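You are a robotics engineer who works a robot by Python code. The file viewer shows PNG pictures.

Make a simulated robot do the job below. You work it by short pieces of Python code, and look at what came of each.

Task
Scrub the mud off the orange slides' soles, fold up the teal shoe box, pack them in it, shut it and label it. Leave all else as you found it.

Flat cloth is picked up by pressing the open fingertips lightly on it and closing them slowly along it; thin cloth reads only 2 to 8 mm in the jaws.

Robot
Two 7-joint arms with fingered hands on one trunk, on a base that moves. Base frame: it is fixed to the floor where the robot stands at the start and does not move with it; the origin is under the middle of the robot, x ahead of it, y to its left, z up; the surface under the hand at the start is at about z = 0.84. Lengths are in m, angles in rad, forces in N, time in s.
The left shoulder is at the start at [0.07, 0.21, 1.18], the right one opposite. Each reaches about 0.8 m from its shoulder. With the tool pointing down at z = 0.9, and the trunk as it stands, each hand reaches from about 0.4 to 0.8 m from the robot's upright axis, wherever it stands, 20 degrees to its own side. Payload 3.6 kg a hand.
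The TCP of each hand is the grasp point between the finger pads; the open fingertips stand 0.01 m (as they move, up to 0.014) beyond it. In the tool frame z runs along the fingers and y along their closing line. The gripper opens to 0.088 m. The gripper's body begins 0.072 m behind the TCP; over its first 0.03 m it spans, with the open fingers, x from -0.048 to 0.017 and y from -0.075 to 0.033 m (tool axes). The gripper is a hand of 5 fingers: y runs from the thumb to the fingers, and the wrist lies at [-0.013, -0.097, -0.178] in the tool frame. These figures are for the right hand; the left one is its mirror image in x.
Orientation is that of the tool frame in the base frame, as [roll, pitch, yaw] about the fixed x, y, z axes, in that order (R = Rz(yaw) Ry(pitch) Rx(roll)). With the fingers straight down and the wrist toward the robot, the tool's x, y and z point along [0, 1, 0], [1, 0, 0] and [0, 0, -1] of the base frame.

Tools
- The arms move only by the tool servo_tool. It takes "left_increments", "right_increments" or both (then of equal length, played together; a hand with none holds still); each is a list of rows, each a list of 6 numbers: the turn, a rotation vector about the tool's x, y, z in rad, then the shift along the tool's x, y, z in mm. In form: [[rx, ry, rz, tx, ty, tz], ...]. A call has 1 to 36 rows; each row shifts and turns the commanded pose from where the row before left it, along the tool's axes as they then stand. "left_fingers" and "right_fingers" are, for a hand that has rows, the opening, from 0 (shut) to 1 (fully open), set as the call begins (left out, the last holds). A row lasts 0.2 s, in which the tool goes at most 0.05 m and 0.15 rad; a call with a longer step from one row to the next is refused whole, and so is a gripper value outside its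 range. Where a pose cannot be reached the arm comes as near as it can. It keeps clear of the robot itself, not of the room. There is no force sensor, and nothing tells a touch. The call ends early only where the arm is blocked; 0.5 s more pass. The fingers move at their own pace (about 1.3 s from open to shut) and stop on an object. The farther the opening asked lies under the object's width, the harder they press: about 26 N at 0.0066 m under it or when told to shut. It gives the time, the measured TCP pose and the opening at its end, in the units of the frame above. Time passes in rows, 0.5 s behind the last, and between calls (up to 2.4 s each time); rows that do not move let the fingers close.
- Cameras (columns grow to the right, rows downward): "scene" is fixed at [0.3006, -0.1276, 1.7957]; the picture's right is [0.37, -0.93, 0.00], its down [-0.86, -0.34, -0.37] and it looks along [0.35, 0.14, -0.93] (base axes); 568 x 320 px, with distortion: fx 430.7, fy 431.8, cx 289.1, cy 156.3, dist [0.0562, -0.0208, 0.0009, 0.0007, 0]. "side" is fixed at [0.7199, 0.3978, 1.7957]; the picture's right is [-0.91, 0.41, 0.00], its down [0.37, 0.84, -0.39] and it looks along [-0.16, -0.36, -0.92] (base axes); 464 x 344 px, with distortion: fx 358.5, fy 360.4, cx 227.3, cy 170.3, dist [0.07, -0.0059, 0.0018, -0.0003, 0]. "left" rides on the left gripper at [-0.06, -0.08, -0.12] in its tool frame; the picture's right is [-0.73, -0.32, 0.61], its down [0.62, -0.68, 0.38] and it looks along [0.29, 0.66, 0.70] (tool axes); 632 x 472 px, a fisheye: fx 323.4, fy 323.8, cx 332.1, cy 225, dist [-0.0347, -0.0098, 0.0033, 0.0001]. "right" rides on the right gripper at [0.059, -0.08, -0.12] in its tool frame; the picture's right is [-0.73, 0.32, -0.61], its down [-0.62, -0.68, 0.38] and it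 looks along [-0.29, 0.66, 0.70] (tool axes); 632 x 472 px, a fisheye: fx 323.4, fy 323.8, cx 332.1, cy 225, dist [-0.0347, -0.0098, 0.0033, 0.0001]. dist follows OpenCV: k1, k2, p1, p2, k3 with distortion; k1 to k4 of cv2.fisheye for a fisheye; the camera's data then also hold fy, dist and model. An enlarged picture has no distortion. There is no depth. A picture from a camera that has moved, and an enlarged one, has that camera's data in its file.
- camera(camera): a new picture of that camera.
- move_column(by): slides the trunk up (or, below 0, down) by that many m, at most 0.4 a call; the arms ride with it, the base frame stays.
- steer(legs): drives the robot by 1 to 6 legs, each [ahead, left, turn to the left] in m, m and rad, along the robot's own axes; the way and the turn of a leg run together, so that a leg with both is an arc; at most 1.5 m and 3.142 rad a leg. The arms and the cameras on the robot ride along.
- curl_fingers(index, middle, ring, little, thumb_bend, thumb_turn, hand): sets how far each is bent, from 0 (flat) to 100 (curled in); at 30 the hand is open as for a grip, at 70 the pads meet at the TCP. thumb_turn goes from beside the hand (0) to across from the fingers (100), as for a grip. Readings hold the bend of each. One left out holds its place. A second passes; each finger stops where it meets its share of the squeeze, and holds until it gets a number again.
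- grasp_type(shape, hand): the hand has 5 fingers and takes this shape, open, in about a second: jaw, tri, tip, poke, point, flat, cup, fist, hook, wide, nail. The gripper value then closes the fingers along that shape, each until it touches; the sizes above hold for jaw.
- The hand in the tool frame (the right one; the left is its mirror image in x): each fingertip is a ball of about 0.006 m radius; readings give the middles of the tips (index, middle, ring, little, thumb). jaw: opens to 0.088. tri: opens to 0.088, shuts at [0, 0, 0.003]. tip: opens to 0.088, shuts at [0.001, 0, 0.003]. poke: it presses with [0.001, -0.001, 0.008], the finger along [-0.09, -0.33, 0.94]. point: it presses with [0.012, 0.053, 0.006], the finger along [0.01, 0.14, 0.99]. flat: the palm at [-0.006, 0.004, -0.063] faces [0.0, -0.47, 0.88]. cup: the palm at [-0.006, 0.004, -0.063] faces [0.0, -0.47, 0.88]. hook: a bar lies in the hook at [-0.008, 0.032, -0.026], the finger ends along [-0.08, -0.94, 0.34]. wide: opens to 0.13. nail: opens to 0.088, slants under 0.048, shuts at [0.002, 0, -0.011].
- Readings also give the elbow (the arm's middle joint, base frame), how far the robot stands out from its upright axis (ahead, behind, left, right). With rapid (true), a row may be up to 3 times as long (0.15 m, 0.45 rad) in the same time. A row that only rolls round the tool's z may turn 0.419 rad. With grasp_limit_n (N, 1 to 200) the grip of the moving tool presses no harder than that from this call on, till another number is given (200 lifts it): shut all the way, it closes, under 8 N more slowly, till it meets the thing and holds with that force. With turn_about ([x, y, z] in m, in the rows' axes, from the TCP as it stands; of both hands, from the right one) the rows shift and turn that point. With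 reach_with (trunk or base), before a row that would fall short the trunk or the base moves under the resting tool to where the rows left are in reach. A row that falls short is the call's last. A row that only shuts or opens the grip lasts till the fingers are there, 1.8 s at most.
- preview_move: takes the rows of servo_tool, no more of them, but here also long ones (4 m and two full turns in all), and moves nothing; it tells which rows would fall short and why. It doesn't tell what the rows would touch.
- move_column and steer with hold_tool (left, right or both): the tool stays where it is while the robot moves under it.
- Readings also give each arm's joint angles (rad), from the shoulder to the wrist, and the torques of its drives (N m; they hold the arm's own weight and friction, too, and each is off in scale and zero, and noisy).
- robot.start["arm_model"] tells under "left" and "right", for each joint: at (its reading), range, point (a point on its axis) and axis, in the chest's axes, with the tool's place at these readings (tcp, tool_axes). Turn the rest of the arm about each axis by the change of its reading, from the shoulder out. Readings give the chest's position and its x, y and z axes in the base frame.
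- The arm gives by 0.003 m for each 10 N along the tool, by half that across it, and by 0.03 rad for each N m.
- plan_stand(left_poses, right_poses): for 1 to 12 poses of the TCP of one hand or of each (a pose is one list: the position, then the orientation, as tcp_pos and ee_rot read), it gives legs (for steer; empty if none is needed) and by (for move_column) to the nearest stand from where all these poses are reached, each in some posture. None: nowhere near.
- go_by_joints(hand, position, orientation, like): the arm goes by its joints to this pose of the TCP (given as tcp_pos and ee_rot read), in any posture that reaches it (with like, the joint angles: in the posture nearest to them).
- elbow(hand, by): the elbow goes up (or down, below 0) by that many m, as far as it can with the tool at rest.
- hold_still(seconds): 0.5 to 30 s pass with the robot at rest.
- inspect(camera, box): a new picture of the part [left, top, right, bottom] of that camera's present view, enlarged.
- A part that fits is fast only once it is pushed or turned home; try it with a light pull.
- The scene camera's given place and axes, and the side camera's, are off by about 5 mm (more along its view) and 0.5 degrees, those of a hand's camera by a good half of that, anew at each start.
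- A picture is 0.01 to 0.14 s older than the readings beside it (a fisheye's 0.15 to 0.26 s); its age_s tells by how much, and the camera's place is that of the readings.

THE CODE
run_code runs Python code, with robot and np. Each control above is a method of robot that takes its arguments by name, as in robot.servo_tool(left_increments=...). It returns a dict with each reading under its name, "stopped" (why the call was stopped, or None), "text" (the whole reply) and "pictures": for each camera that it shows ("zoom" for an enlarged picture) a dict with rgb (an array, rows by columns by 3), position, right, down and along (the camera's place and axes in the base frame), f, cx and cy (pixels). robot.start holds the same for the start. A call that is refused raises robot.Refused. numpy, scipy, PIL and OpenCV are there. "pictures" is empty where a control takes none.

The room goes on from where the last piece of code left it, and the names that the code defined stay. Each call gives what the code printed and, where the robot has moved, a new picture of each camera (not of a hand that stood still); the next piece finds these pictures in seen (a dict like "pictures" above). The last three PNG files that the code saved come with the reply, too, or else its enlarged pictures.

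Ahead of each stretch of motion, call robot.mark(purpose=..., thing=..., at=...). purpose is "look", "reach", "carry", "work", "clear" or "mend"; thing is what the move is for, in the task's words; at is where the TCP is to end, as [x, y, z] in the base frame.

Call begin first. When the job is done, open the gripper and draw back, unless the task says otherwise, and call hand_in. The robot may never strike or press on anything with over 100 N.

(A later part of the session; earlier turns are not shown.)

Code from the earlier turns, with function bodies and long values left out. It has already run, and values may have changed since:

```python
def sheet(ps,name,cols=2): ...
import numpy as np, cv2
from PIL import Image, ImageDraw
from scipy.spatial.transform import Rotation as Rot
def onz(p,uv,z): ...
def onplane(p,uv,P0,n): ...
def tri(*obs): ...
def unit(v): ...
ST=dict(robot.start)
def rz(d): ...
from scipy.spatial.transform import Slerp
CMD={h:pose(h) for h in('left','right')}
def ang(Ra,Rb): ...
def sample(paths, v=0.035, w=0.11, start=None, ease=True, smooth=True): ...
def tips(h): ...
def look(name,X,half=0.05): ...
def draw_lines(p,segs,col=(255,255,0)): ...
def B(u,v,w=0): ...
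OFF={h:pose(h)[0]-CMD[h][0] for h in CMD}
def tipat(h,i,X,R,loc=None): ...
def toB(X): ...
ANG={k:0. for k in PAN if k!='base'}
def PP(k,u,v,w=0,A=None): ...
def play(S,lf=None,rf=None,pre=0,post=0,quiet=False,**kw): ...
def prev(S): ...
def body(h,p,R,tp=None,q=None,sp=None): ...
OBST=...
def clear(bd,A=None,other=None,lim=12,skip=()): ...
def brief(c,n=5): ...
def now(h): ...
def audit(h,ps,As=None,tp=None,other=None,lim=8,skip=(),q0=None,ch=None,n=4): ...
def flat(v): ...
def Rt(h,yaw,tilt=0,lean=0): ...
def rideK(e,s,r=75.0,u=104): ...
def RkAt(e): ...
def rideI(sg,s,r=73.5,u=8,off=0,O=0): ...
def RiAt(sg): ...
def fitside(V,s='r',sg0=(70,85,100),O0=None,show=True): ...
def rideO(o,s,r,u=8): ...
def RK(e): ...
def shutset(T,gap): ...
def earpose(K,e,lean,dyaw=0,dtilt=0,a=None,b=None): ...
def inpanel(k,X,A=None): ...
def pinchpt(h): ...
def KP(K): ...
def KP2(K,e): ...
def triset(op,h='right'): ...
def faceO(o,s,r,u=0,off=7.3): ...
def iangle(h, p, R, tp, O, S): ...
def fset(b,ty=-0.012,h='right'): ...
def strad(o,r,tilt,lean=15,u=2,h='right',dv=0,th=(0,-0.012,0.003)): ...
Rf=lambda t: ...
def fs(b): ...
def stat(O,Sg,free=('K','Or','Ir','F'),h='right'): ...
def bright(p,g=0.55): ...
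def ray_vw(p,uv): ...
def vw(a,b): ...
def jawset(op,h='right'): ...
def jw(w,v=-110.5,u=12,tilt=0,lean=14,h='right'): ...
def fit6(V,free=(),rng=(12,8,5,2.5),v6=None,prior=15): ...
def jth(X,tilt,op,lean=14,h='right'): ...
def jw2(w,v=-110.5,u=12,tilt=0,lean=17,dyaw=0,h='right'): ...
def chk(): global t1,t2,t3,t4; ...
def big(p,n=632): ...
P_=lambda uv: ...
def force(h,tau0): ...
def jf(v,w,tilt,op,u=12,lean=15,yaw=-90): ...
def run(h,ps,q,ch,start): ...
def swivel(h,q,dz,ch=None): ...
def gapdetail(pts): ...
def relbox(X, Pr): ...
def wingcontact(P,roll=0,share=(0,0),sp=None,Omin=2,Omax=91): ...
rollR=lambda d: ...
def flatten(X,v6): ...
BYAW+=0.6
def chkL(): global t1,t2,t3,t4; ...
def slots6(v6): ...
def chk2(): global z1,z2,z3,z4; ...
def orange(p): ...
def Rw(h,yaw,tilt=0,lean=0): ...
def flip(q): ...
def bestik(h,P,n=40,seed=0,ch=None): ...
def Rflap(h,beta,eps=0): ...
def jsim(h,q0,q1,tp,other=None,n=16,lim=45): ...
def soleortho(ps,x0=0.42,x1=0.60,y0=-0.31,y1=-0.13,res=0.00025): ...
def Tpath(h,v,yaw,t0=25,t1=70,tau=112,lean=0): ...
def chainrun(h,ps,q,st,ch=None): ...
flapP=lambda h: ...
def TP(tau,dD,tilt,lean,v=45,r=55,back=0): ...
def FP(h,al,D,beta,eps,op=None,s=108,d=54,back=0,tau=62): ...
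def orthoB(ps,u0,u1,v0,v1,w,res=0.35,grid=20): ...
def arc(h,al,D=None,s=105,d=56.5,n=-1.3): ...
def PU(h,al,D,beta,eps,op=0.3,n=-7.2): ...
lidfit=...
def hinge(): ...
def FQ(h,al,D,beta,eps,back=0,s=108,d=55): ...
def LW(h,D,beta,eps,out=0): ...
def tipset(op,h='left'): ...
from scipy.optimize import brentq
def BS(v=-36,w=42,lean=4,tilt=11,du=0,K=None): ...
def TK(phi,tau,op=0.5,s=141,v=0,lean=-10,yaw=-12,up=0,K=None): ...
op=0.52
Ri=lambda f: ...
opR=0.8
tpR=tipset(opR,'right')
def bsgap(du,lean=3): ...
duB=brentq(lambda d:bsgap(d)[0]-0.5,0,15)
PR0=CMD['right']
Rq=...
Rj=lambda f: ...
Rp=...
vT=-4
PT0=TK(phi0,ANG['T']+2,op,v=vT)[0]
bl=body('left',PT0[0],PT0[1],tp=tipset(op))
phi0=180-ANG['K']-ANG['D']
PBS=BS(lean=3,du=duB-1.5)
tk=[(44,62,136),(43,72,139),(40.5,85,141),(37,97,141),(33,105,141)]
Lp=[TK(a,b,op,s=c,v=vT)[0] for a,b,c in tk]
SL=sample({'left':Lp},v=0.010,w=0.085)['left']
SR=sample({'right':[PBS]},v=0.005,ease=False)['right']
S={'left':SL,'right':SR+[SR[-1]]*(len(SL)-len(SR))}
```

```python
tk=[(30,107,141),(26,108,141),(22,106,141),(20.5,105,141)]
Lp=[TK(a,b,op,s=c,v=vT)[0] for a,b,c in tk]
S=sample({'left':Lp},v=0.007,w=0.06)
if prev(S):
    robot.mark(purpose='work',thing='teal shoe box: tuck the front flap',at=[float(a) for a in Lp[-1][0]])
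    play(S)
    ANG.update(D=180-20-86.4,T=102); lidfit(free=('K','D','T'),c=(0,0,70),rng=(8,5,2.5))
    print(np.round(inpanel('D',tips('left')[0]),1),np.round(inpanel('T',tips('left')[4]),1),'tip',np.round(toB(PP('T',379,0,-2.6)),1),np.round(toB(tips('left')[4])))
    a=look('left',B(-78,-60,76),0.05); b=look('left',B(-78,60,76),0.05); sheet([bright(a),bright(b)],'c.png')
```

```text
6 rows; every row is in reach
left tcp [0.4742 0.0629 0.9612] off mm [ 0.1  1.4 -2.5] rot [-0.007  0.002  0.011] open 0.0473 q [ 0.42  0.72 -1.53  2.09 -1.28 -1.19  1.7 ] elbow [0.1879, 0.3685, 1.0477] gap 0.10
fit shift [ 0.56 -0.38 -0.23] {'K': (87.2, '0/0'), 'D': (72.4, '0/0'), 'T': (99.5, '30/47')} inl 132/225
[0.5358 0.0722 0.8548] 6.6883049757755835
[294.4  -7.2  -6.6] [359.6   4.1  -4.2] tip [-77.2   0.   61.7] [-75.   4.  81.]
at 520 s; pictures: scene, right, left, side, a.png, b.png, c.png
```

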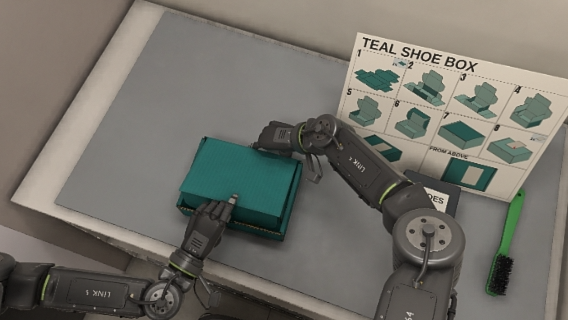

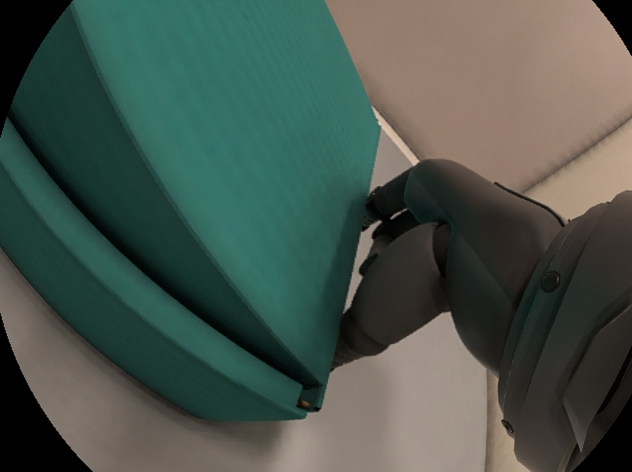

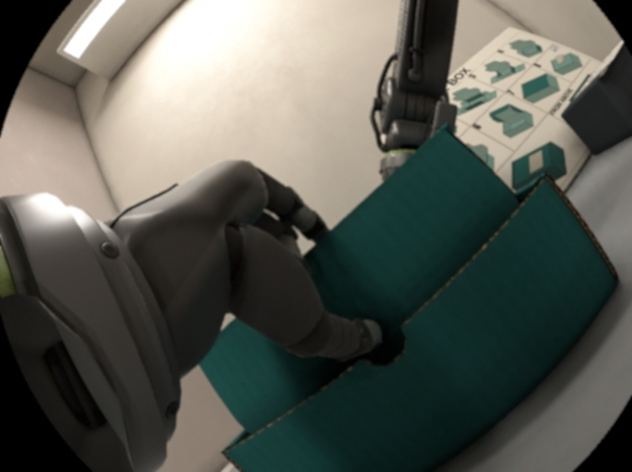

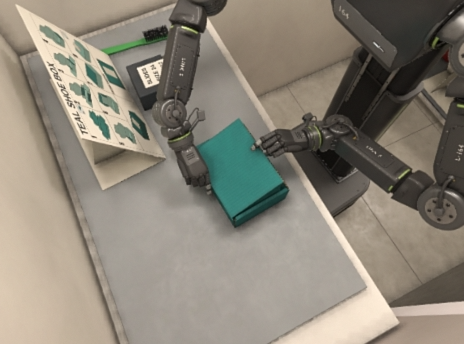

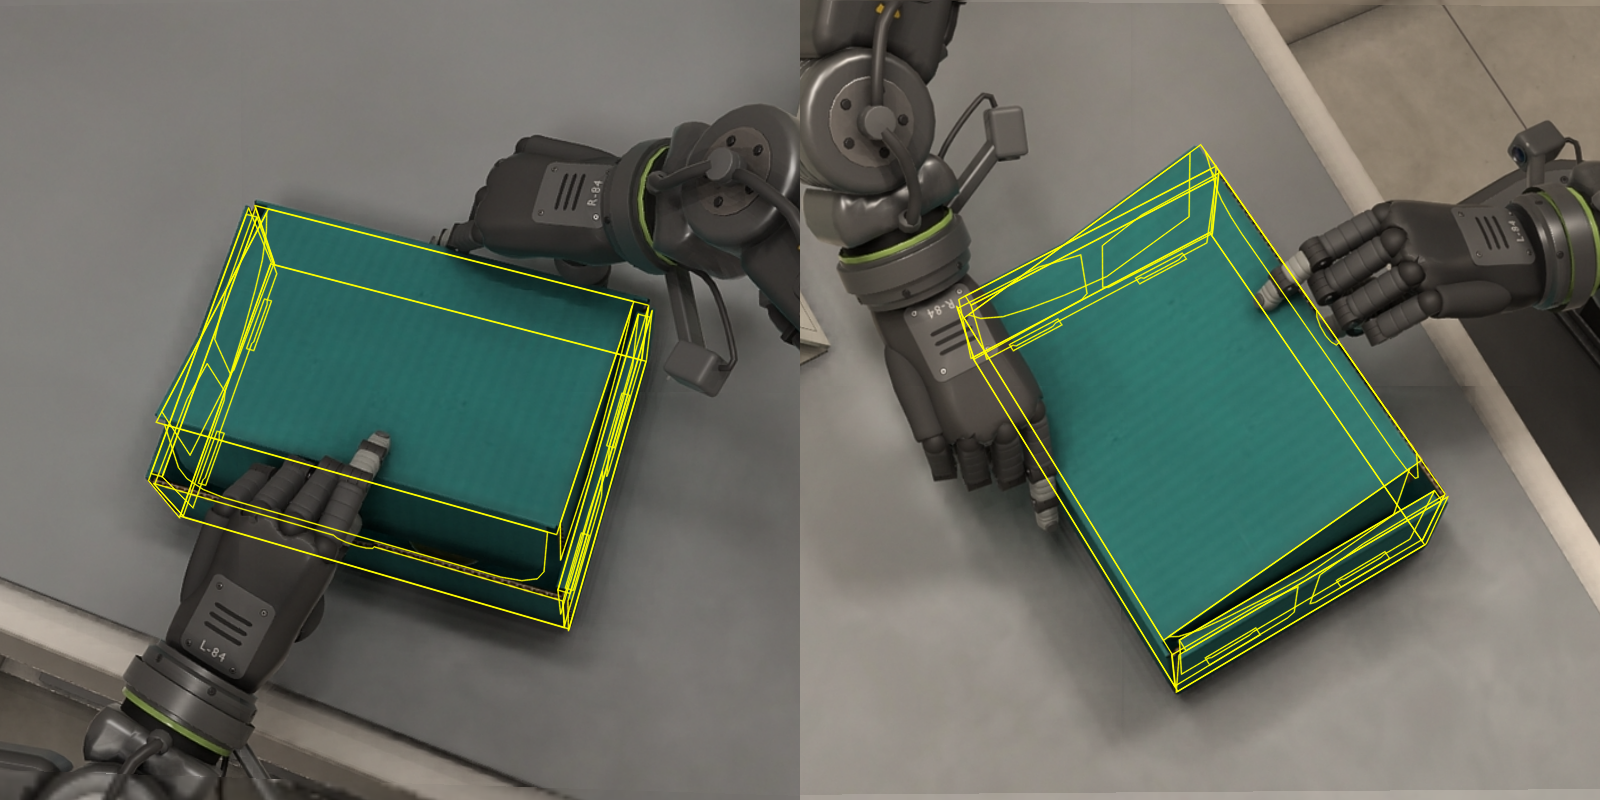

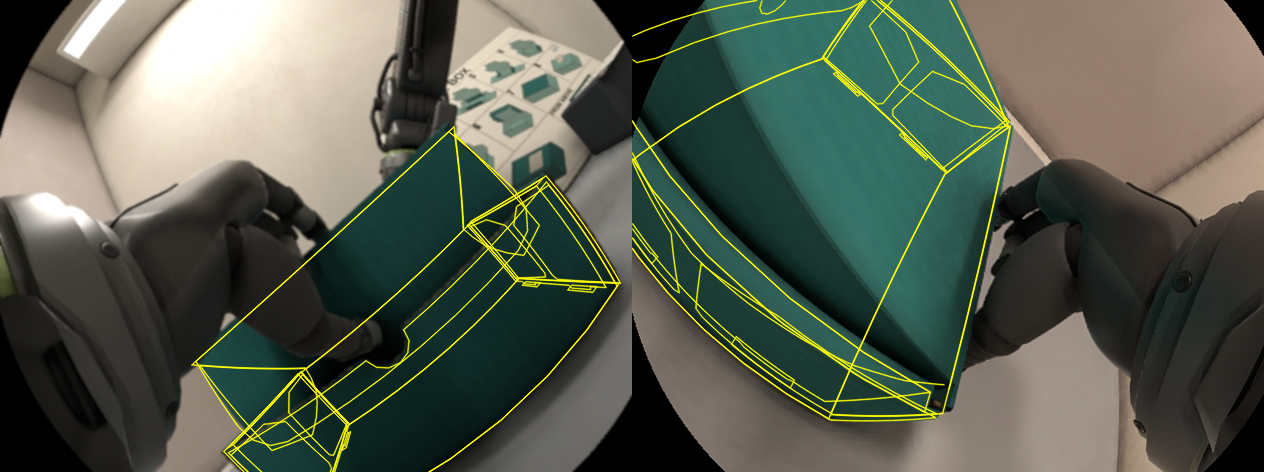

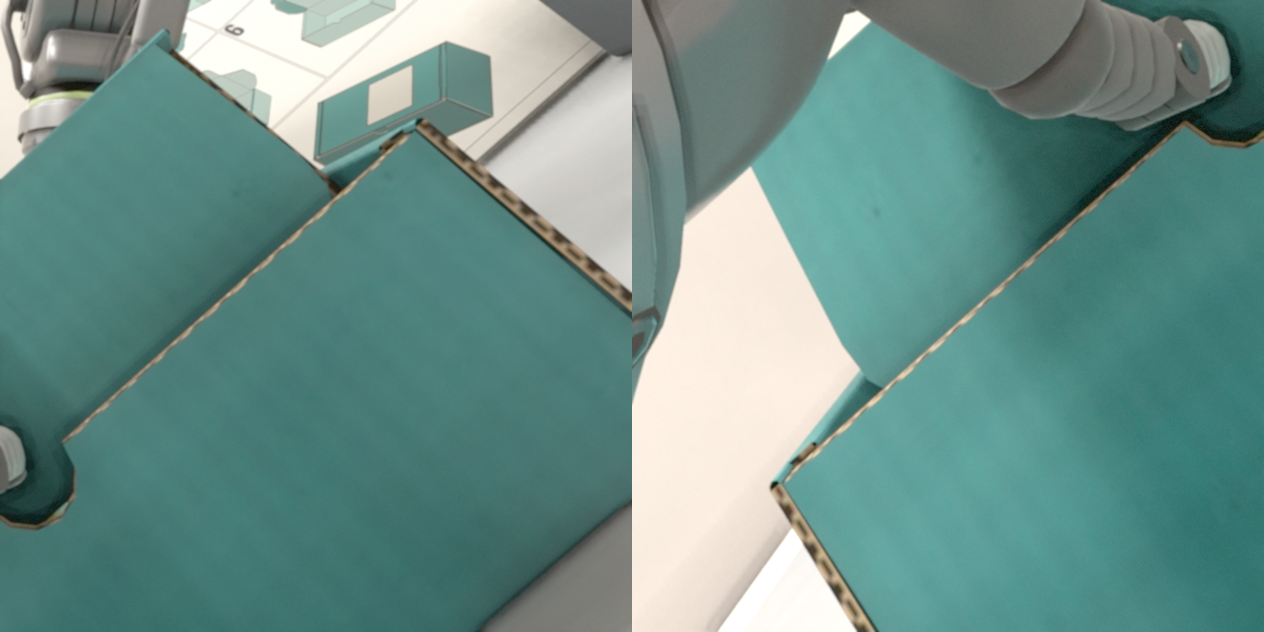

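```python
tpL=np.array(ST['left_fingertips']); R0=CMD['left'][1]; axv=rz(BYAW)@[0,1,0]
tilt0=np.degrees(np.arcsin(R0[2,1])); print(tilt0)
def CL(phi,dt,s=139.5,n=-6.6,dz=0.002):
    A={'D':180-phi-ANG['K'],'T':np.interp(phi,[0,10,20],[86,92,99.5])}; R=Rot.from_rotvec(axv*np.radians(dt)).as_matrix()@R0
    return tipat('left',0,PP('D',155+s,-7,n,A=A)+[0,0,dz],R,tpL[0]),A
cl=[(20,8),(18.5,17),(14,24),(8,28),(3,29),(-1,29)]
Lp=[CL(*c)[0] for c in cl]; print(np.round((CL(20.4,0)[0][0]-CMD['left'][0])*1000,1),np.degrees(np.arcsin(Lp[-1][1][2,1])))
audit('left',Lp,As=[CL(*c)[1] for c in cl],tp=tpL,lim=14,n=6,other=now('right'))
S=sample({'left':Lp},v=[0.01,0.01,0.012,0.012,0.01,0.006],w=0.09); ok=prev(S)
```

```text
57.50837673527753
[-0.8  1.7 -0.8] 29.814049979819487
0 [-67.  -2. 110.] e0.000 m0.32 [-1.1 -1.   1.5] index3/D:-0.1 thumb3/T:2.9 thumb3/F:6.4 middle2/T:7.9 middle2/D:8.9 middle3/T:9.2
1 [-71.  -2. 110.] e0.000 m0.23 [-0.8 -1.   1.3] index3/D:-0.1 middle2/T:10.1 thumb3/T:10.7 middle2/D:10.8 middle3/T:10.8 thumb3/F:10.9
2 [-76.  -2. 103.] e0.000 m0.20 [-0.6 -1.   1.2] index3/D:-0.1 index3/T:11.2 thumb3/F:12.4 middle2/T:12.8 middle2/D:13.3 middle3/T:13.3
3 [-81.  -2.  90.] e0.000 m0.21 [-0.6 -1.   1.1] index3/D:-0 index3/T:11.3
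4 [-83.  -2.  79.] e0.000 m0.23 [-0.6 -1.   1.1] index3/D:-0 index3/T:11.5
5 [-83.  -2.  69.] e0.000 m0.26 [-0.6 -0.9  1.1] index3/D:-0 index3/T:11.6 middle2/F:13 middle3/F:13.5
10 rows; every row is in reach
at 520 s; pictures: scene, side
```

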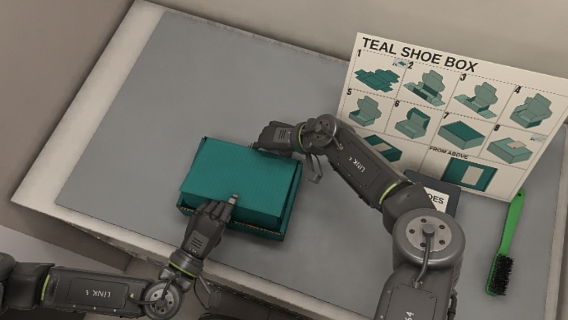

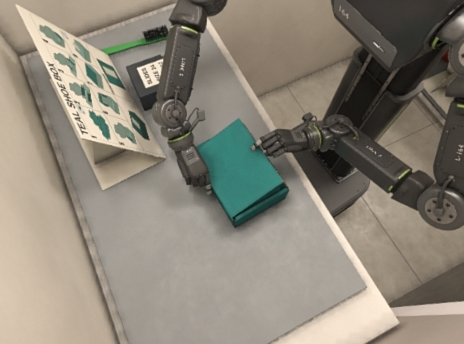

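```python
robot.mark(purpose='work',thing='teal shoe box: shut the lid',at=[float(a) for a in Lp[-1][0]])
play(S)
ANG.update(D=180-ANG['K'],T=86); lidfit(free=('K','D','F'),c=(0,0,60),rng=(6,4,2.5))
print(np.round(toB(tips('left')[0]),1),'phi',180-ANG['K']-ANG['D'])
a=look('left',B(-78,-85,76),0.04); b=look('right',B(-10,-108,76),0.07); sheet([bright(a),bright(b)],'c.png')
```

```text
left tcp [0.4558 0.0611 0.9205] off mm [ 2.6  0.2 -3.1] rot [-0.004 -0.007  0.008] open 0.0439 q [ 0.45  0.76 -1.46  2.24 -0.63 -1.17  1.48] elbow [0.1911, 0.3774, 1.058] gap 0.09
fit shift [-0.28  1.18  0.17] {'K': (87.9, '0/0'), 'D': (94.2, '0/0'), 'F': (89.9, '61/86')} inl 134/205
[0.5355 0.0733 0.8548] 6.860761108624877
[-56.6  -9.1  75.9] phi -2.1235988998104034
at 523 s; pictures: scene, right, left, side, a.png, b.png, c.png
```

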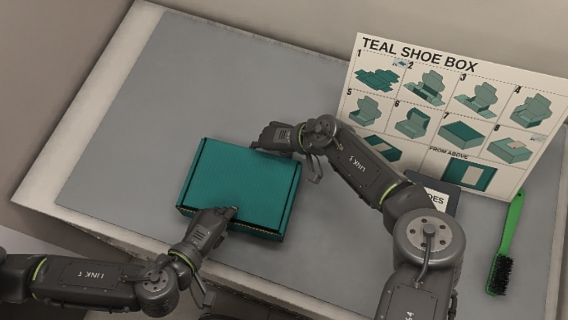

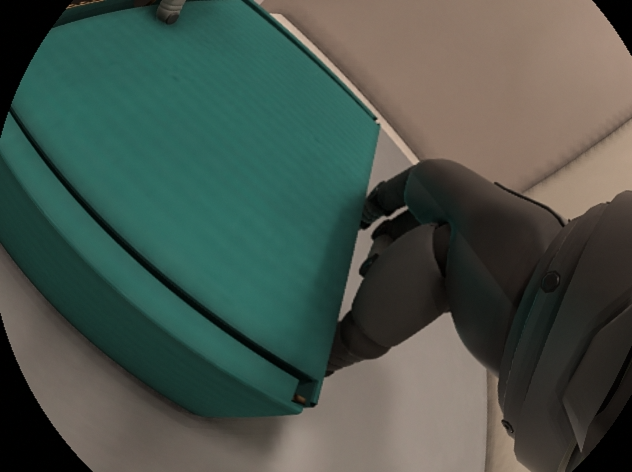

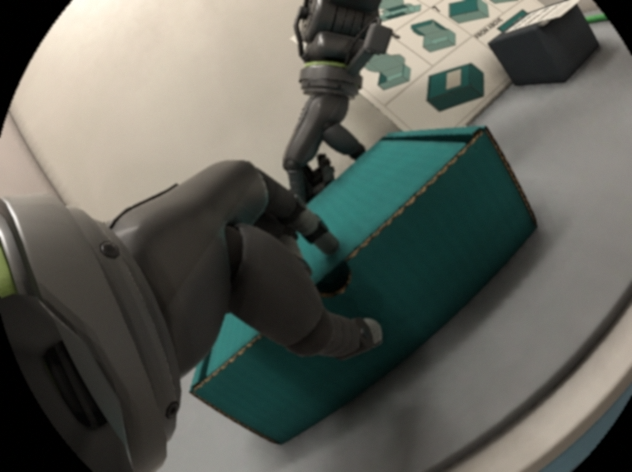

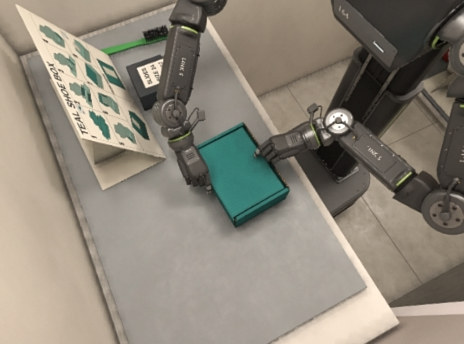

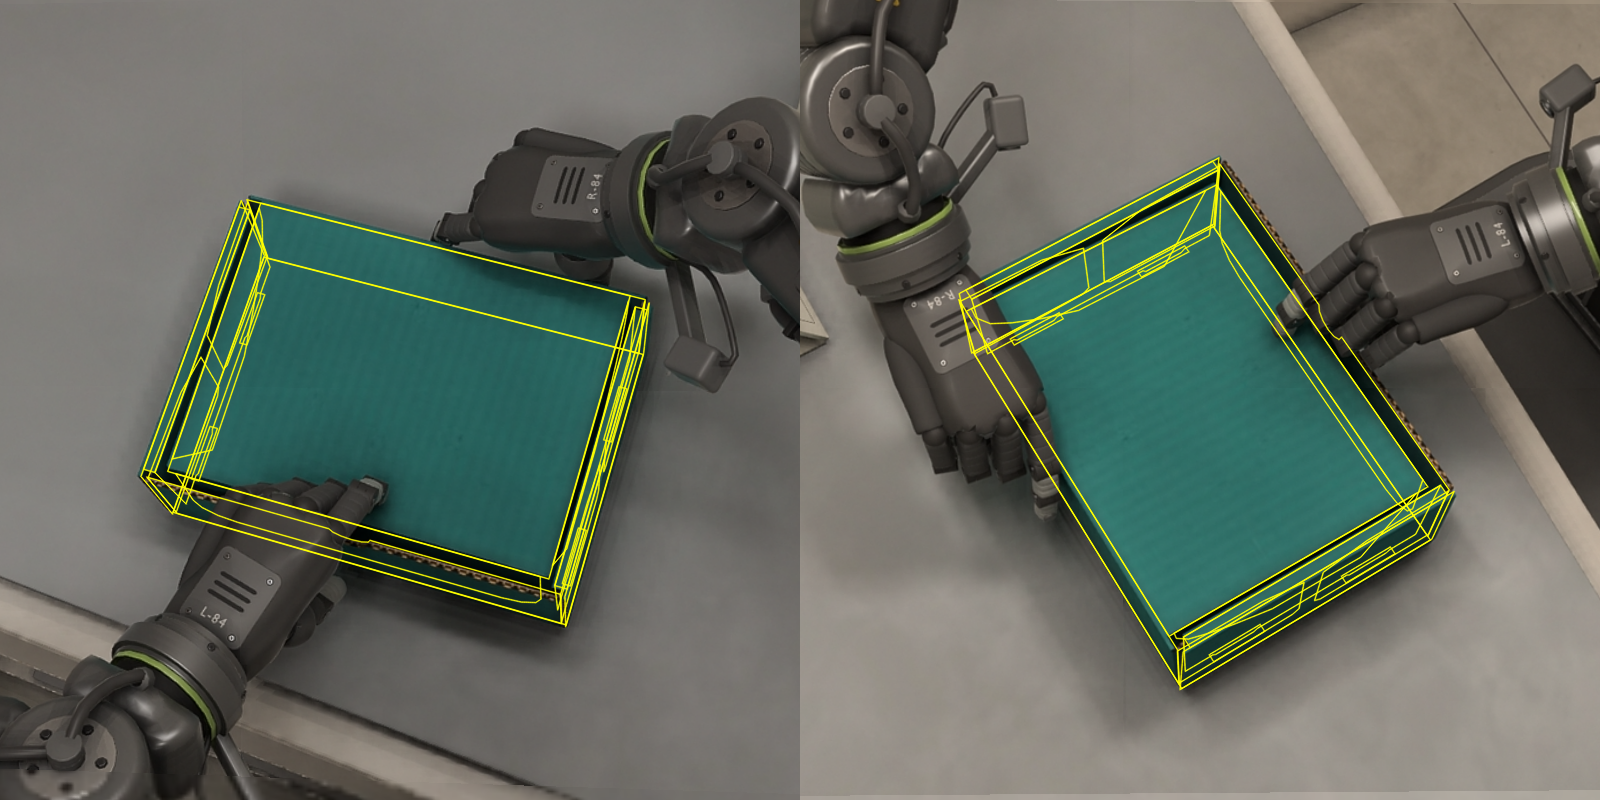

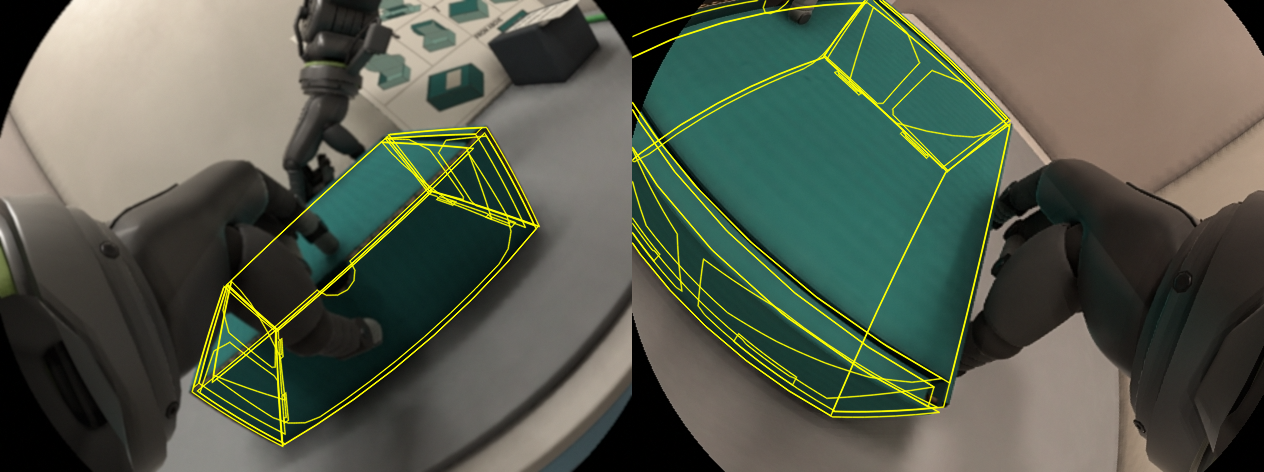

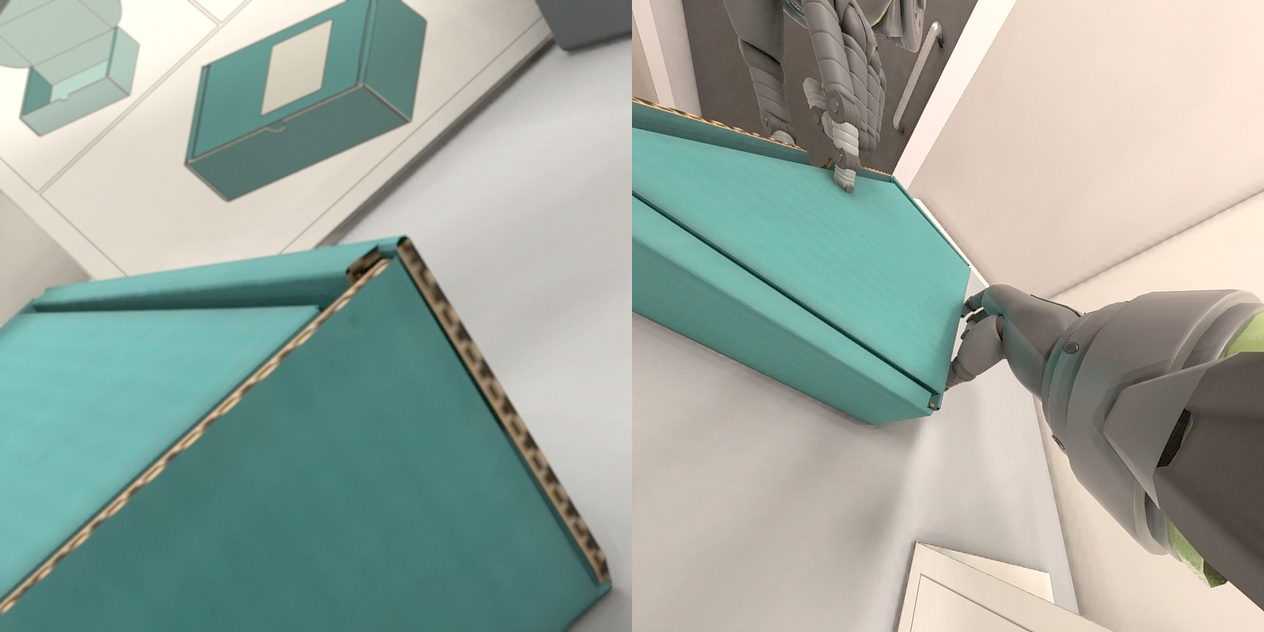

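```python
LABEL0=np.array([[0.676,-0.264],[0.678,-0.341],[0.563,-0.3425],[0.562,-0.266]])
OBST['label']=(np.array([0.62,-0.3035,0.929]),np.array([0.058,0.039,0.001]))
RL=Rw('right',1,63,0); GL=np.array([0.575,-0.304,0.929])
PR0=CMD['right']; Rq=Slerp([0,1],Rot.from_matrix([PR0[1],RL])); Rj=lambda f:Rq(f).as_matrix()
Rp=[(PR0[0]+[0.008,-0.004,0.03],Rj(0)),(np.array([0.638,0.0,0.985]),Rj(0.1)),(np.array([0.585,-0.14,1.015]),Rj(0.5)),(np.array([0.525,-0.27,0.975]),Rj(0.92)),(GL+[-0.052,0,0.012],RL)]
PL0=CMD['left']; RLw=Rt('left',-62,14,10); Rl=Slerp([0,1],Rot.from_matrix([PL0[1],RLw]))
Lp=[(PL0[0]+[-0.003,0,0.02],PL0[1]),(B(-70,25,125),Rl(0.2).as_matrix()),(B(-35,85,150),Rl(0.6).as_matrix()),(B(-8,120,152),Rl(0.92).as_matrix()),(B(0,130,150),RLw)]
S=sample({'left':Lp,'right':Rp},v=[0.02,0.035,0.04,0.04,0.025],w=0.125)
audit('right',S['right'][::2],tp=tipset(0.5,'right'),lim=18,n=3); audit('left',S['left'][::3],tp=tipset(0.52),lim=18,n=3); ok=prev(S)
```

```text
0 [100. -37.  52.] e0.000 m0.72 [-0.8  0.7  1.8] index2/K:4.9 index2/D:6.1 thumb2/K:6.2
1 [100. -55. 101.] e0.000 m0.80 [-0.9  0.6  1.9] thumb3/D:15.5 thumb3/K:15.6
2 [  87. -103.  137.] e0.000 m0.75 [-1.   0.4  2.1] 
3 [  65. -148.  151.] e0.000 m0.44 [-0.8 -0.   2. ] 
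4 [  38. -193.  159.] e0.000 m0.44 [-0.6 -0.3  1.7] 
5 [  13. -234.  159.] e0.000 m0.31 [-0.9 -0.5  1.8] 
6 [ -15. -274.  150.] e0.000 m0.26 [-1.2 -0.8  2. ] 
7 [ -41. -312.  134.] e0.000 m0.30 [-1.3 -1.1  2.1] 
8 [ -53. -349.  113.] e0.000 m0.20 [-1.4 -1.2  2.2] 
9 [ -58. -373.   86.] e0.000 m0.27 [-1.6 -1.1  2.3] 
0 [-85.  -2.  75.] e0.000 m0.24 [-0.6 -1.1  1.3] index3/D:8.6 index3/T:15.6 index3/F:17.8
1 [-71.  23. 123.] e0.000 m0.10 [-0.3 -1.   1.1] 
2 [-52.  56. 142.] e0.000 m0.11 [ 0.  -0.8  1. ] 
3 [-36.  84. 150.] e0.000 m0.19 [ 0.4 -0.6  0.7] 
4 [-22. 102. 151.] e0.000 m0.29 [ 0.7 -0.5  0.4] 
5 [-10. 118. 152.] e0.000 m0.38 [ 1.1 -0.4 -0.1] 
6 [  0. 130. 150.] e0.000 m0.47 [ 1.4 -0.5 -0.4] 
19 rows; every row is in reach
at 523 s; pictures: scene, side
```

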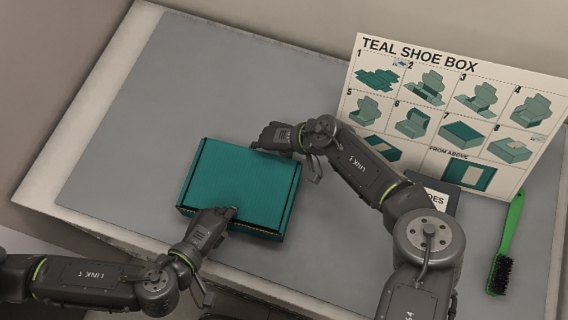

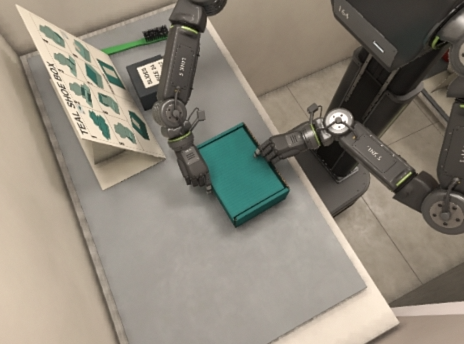

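```python
robot.mark(purpose='reach',thing='label',at=[float(a) for a in Rp[-1][0]])
play(S,rf=0.45)
lidfit(free=('K','D'),c=(0,0,60),rng=(6,4,2.5)); print('phi',180-ANG['K']-ANG['D'])
a=look('right',np.array([0.60,-0.304,0.929]),0.06); b=look('side',np.array([0.62,-0.304,0.929]),0.08); d=look('scene',np.array([0.62,-0.304,0.929]),0.08); ZL=[a,b,d]; sheet([a,b,d],'c.png')
```

```text
left tcp [0.521  0.2037 1.0013] off mm [ 1.   1.3 -3.5] rot [-0.002 -0.006  0.008] open 0.0452 q [ 1.65  1.17 -2.11  2.05  1.41 -0.23 -0.27] elbow [0.2138, 0.4656, 1.2727] gap 0.01
right tcp [ 0.5235 -0.3038  0.9414] off mm [0.5 0.2 0.4] rot [-0.     0.003 -0.   ] open 0.0385 q [ 0.01  1.19 -1.16  1.97 -1.43 -1.41  2.32] elbow [0.2364, -0.5121, 1.1382] gap 0.03
fit shift [-0.5  -0.89  0.02] {'K': (86.8, '0/0'), 'D': (93.6, '0/0')} inl 119/210
[0.535  0.0725 0.8548] 6.876803691637464
phi -0.4680203540663399
at 528 s; pictures: scene, right, left, side, a.png, b.png, c.png
```

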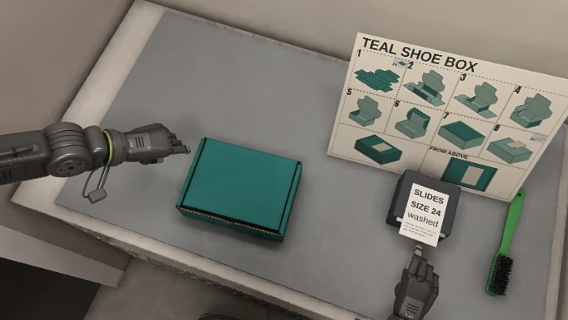

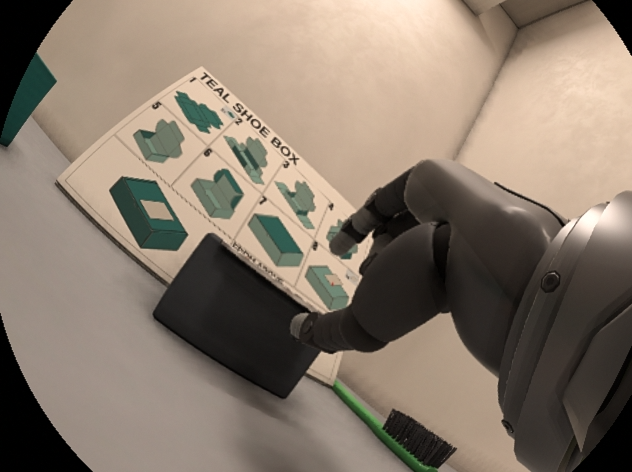

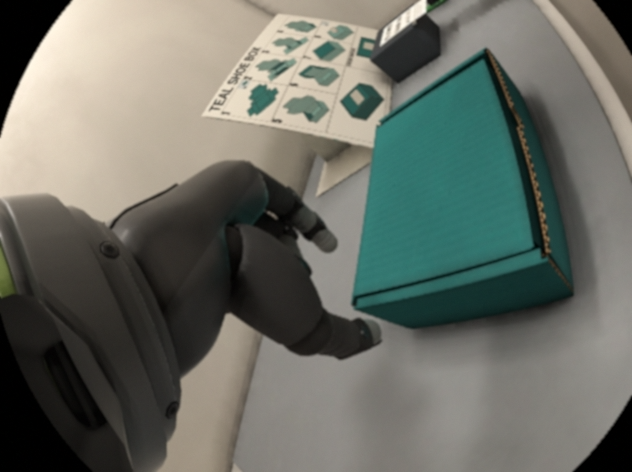

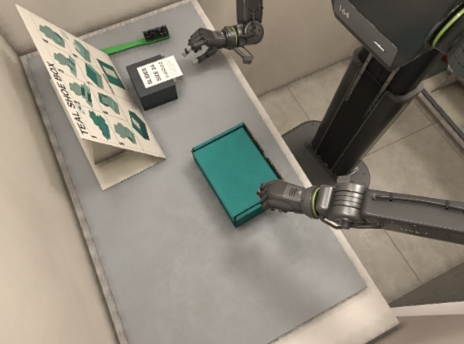

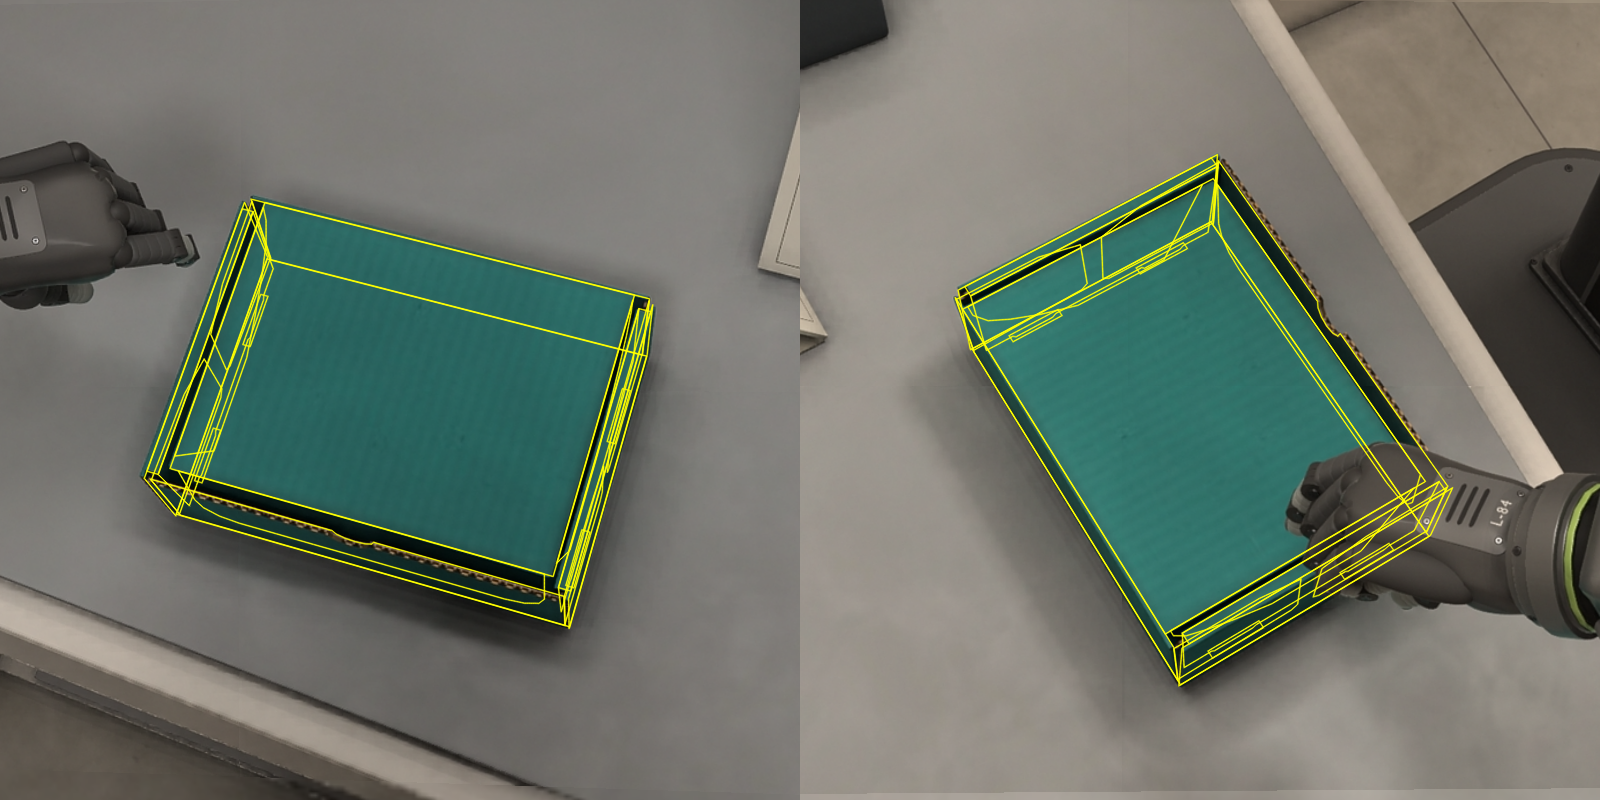

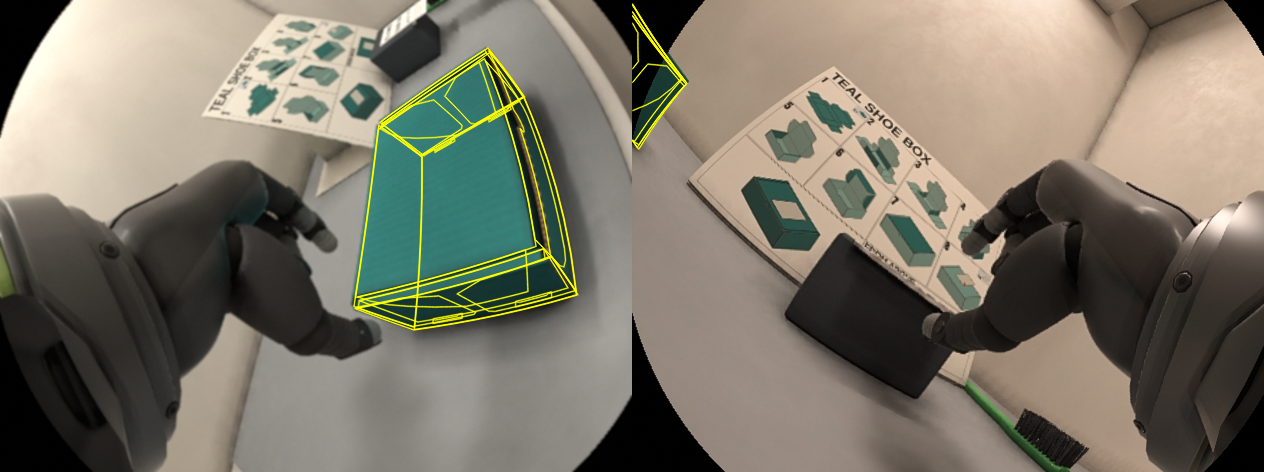

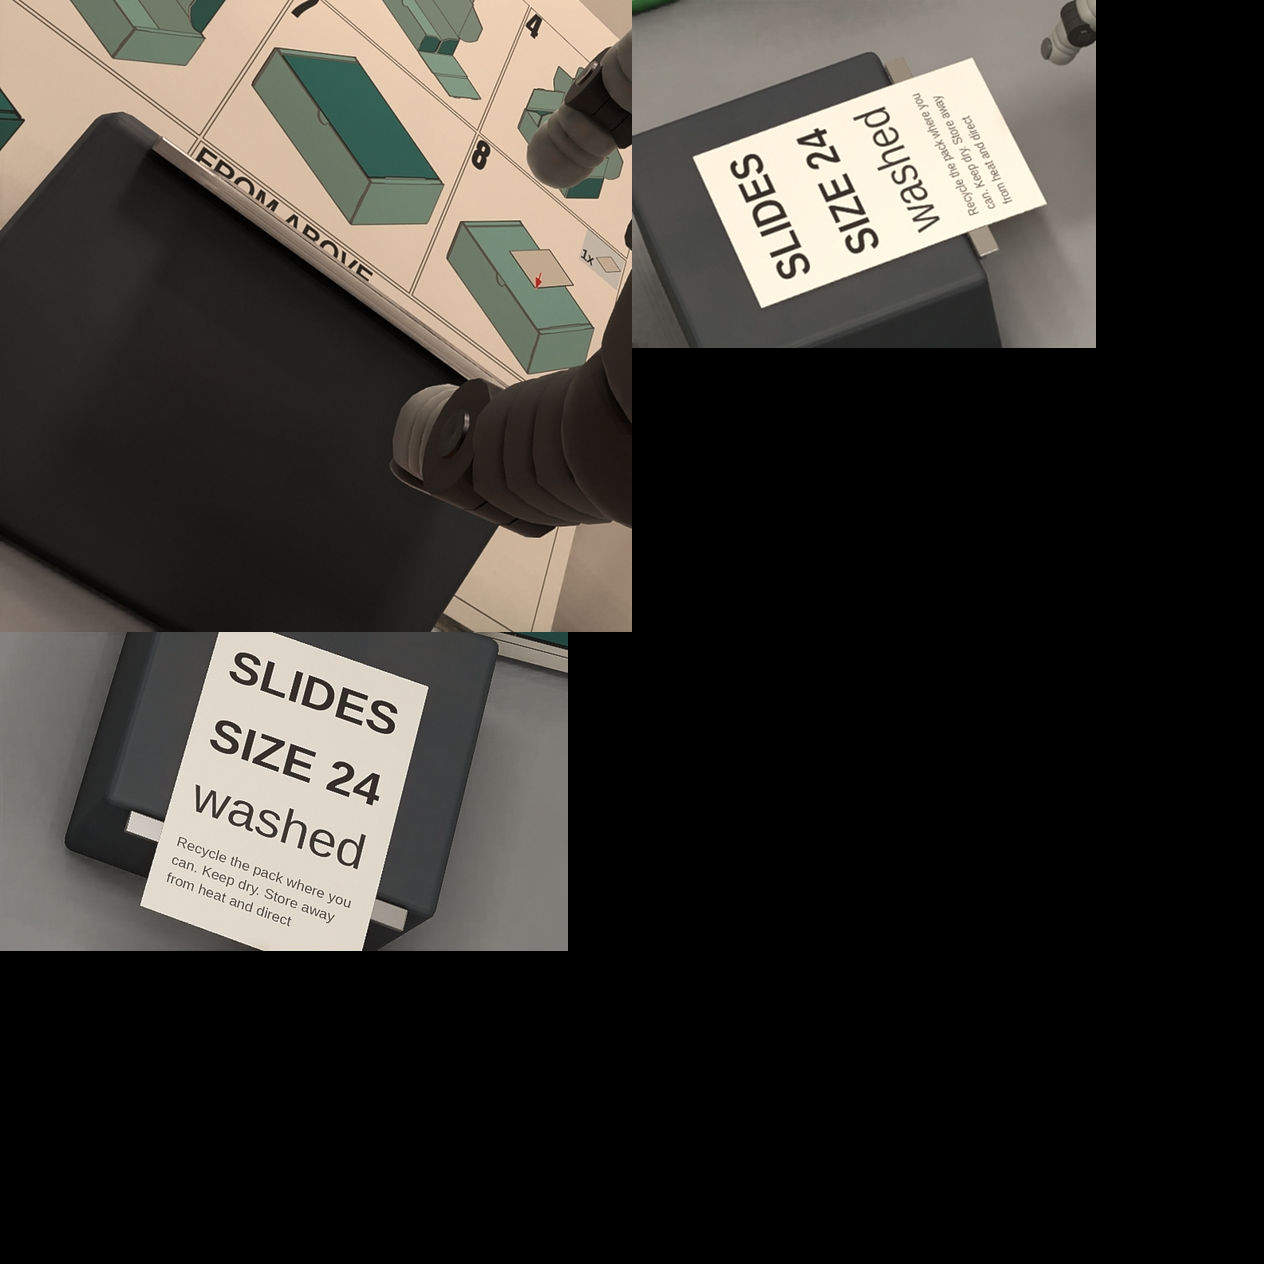

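```python
cs=look('scene',np.array([0.765,-0.355,0.905]),0.062); e=look('right',np.array([0.562,-0.285,0.929]),0.022)
Image.fromarray(cs['rgb']).resize((1136,638),Image.LANCZOS).save('a.png')
segs_=[(np.array([0.562,-0.266,z]),np.array([0.563,-0.3425,z])) for z in(0.925,0.929)]
Image.fromarray(np.hstack([e['rgb'],draw_lines(e,segs_,(255,0,0))['rgb']])).save('b.png')
for a_,b_ in(((141,905-632),(1047-632,205)),((428,687-632),(693-632,156))):
    X,er=tri((ZL[2],a_),(ZL[1],b_)); print(np.round(X,4),er)
print(np.round(onz(ZL[1],(973-632,58),0.929),4),np.round(onz(ZL[1],(761-632,307),0.929),4),'bar',np.round(onz(ZL[1],(999-632,251),0.927),4),np.round(onz(ZL[2],(125,830-632),0.927),4),e['position'])
```

```text
[ 0.5624 -0.2664  0.9265] [0.0003 0.0003]
[ 0.6772 -0.3403  0.929 ] [0.0001 0.0001]
[ 0.5635 -0.3406  0.929 ] [ 0.6762 -0.2644  0.929 ] bar [ 0.5864 -0.2534  0.927 ] [ 0.5862 -0.2537  0.927 ] [ 0.3736 -0.2433  0.9243]
at 528 s; pictures: a.png, b.png
```

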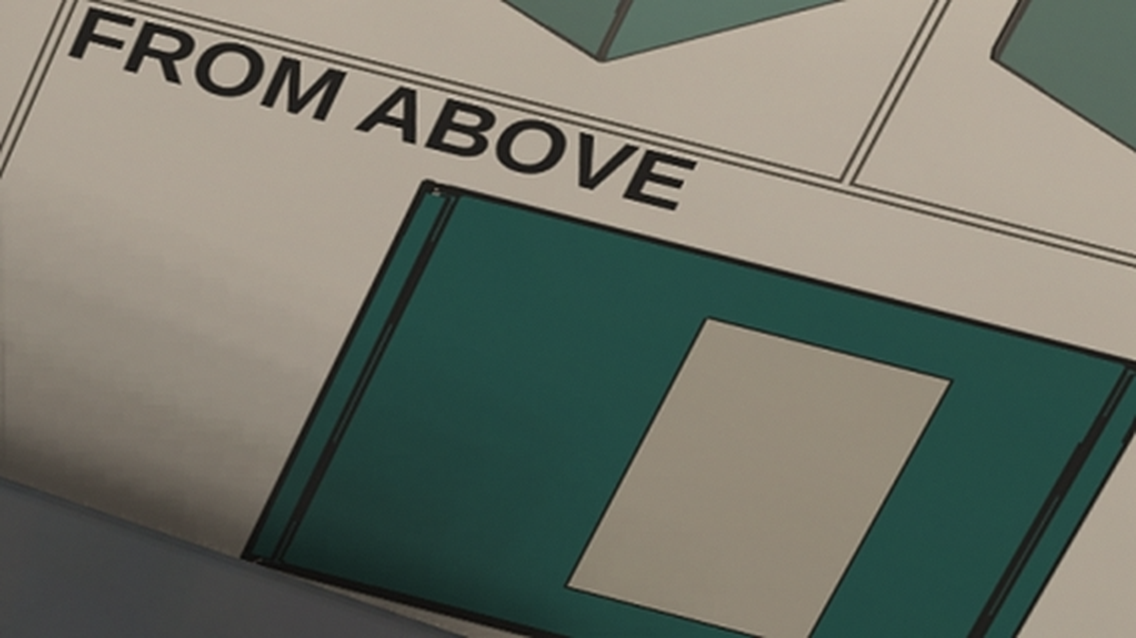

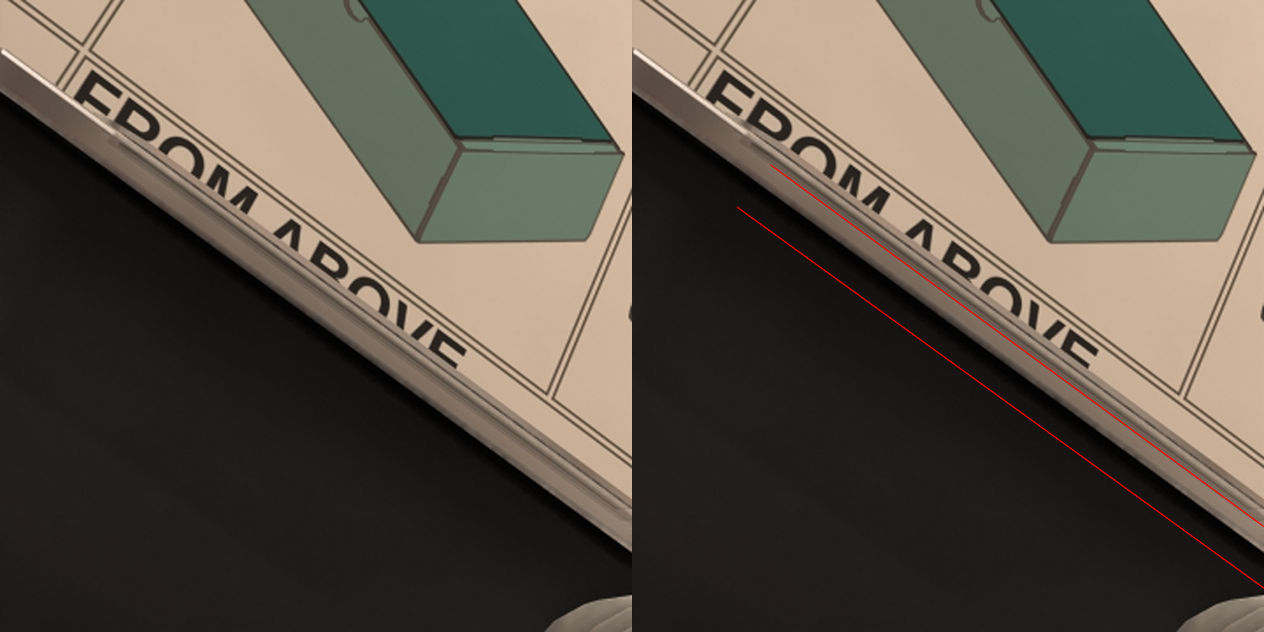

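```python
Xc=onplane(cs,(735/2,450/2),np.array([0.72,-0.28,0.855]),unit([-0.9,-0.09,0.44]))
cs=look('scene',Xc,0.062); Image.fromarray(cs['rgb']).resize((1420,798),Image.LANCZOS).save('a.png'); print(cs['rgb'].shape)
```

```text
(319, 568, 3)
at 528 s; pictures: a.png
```

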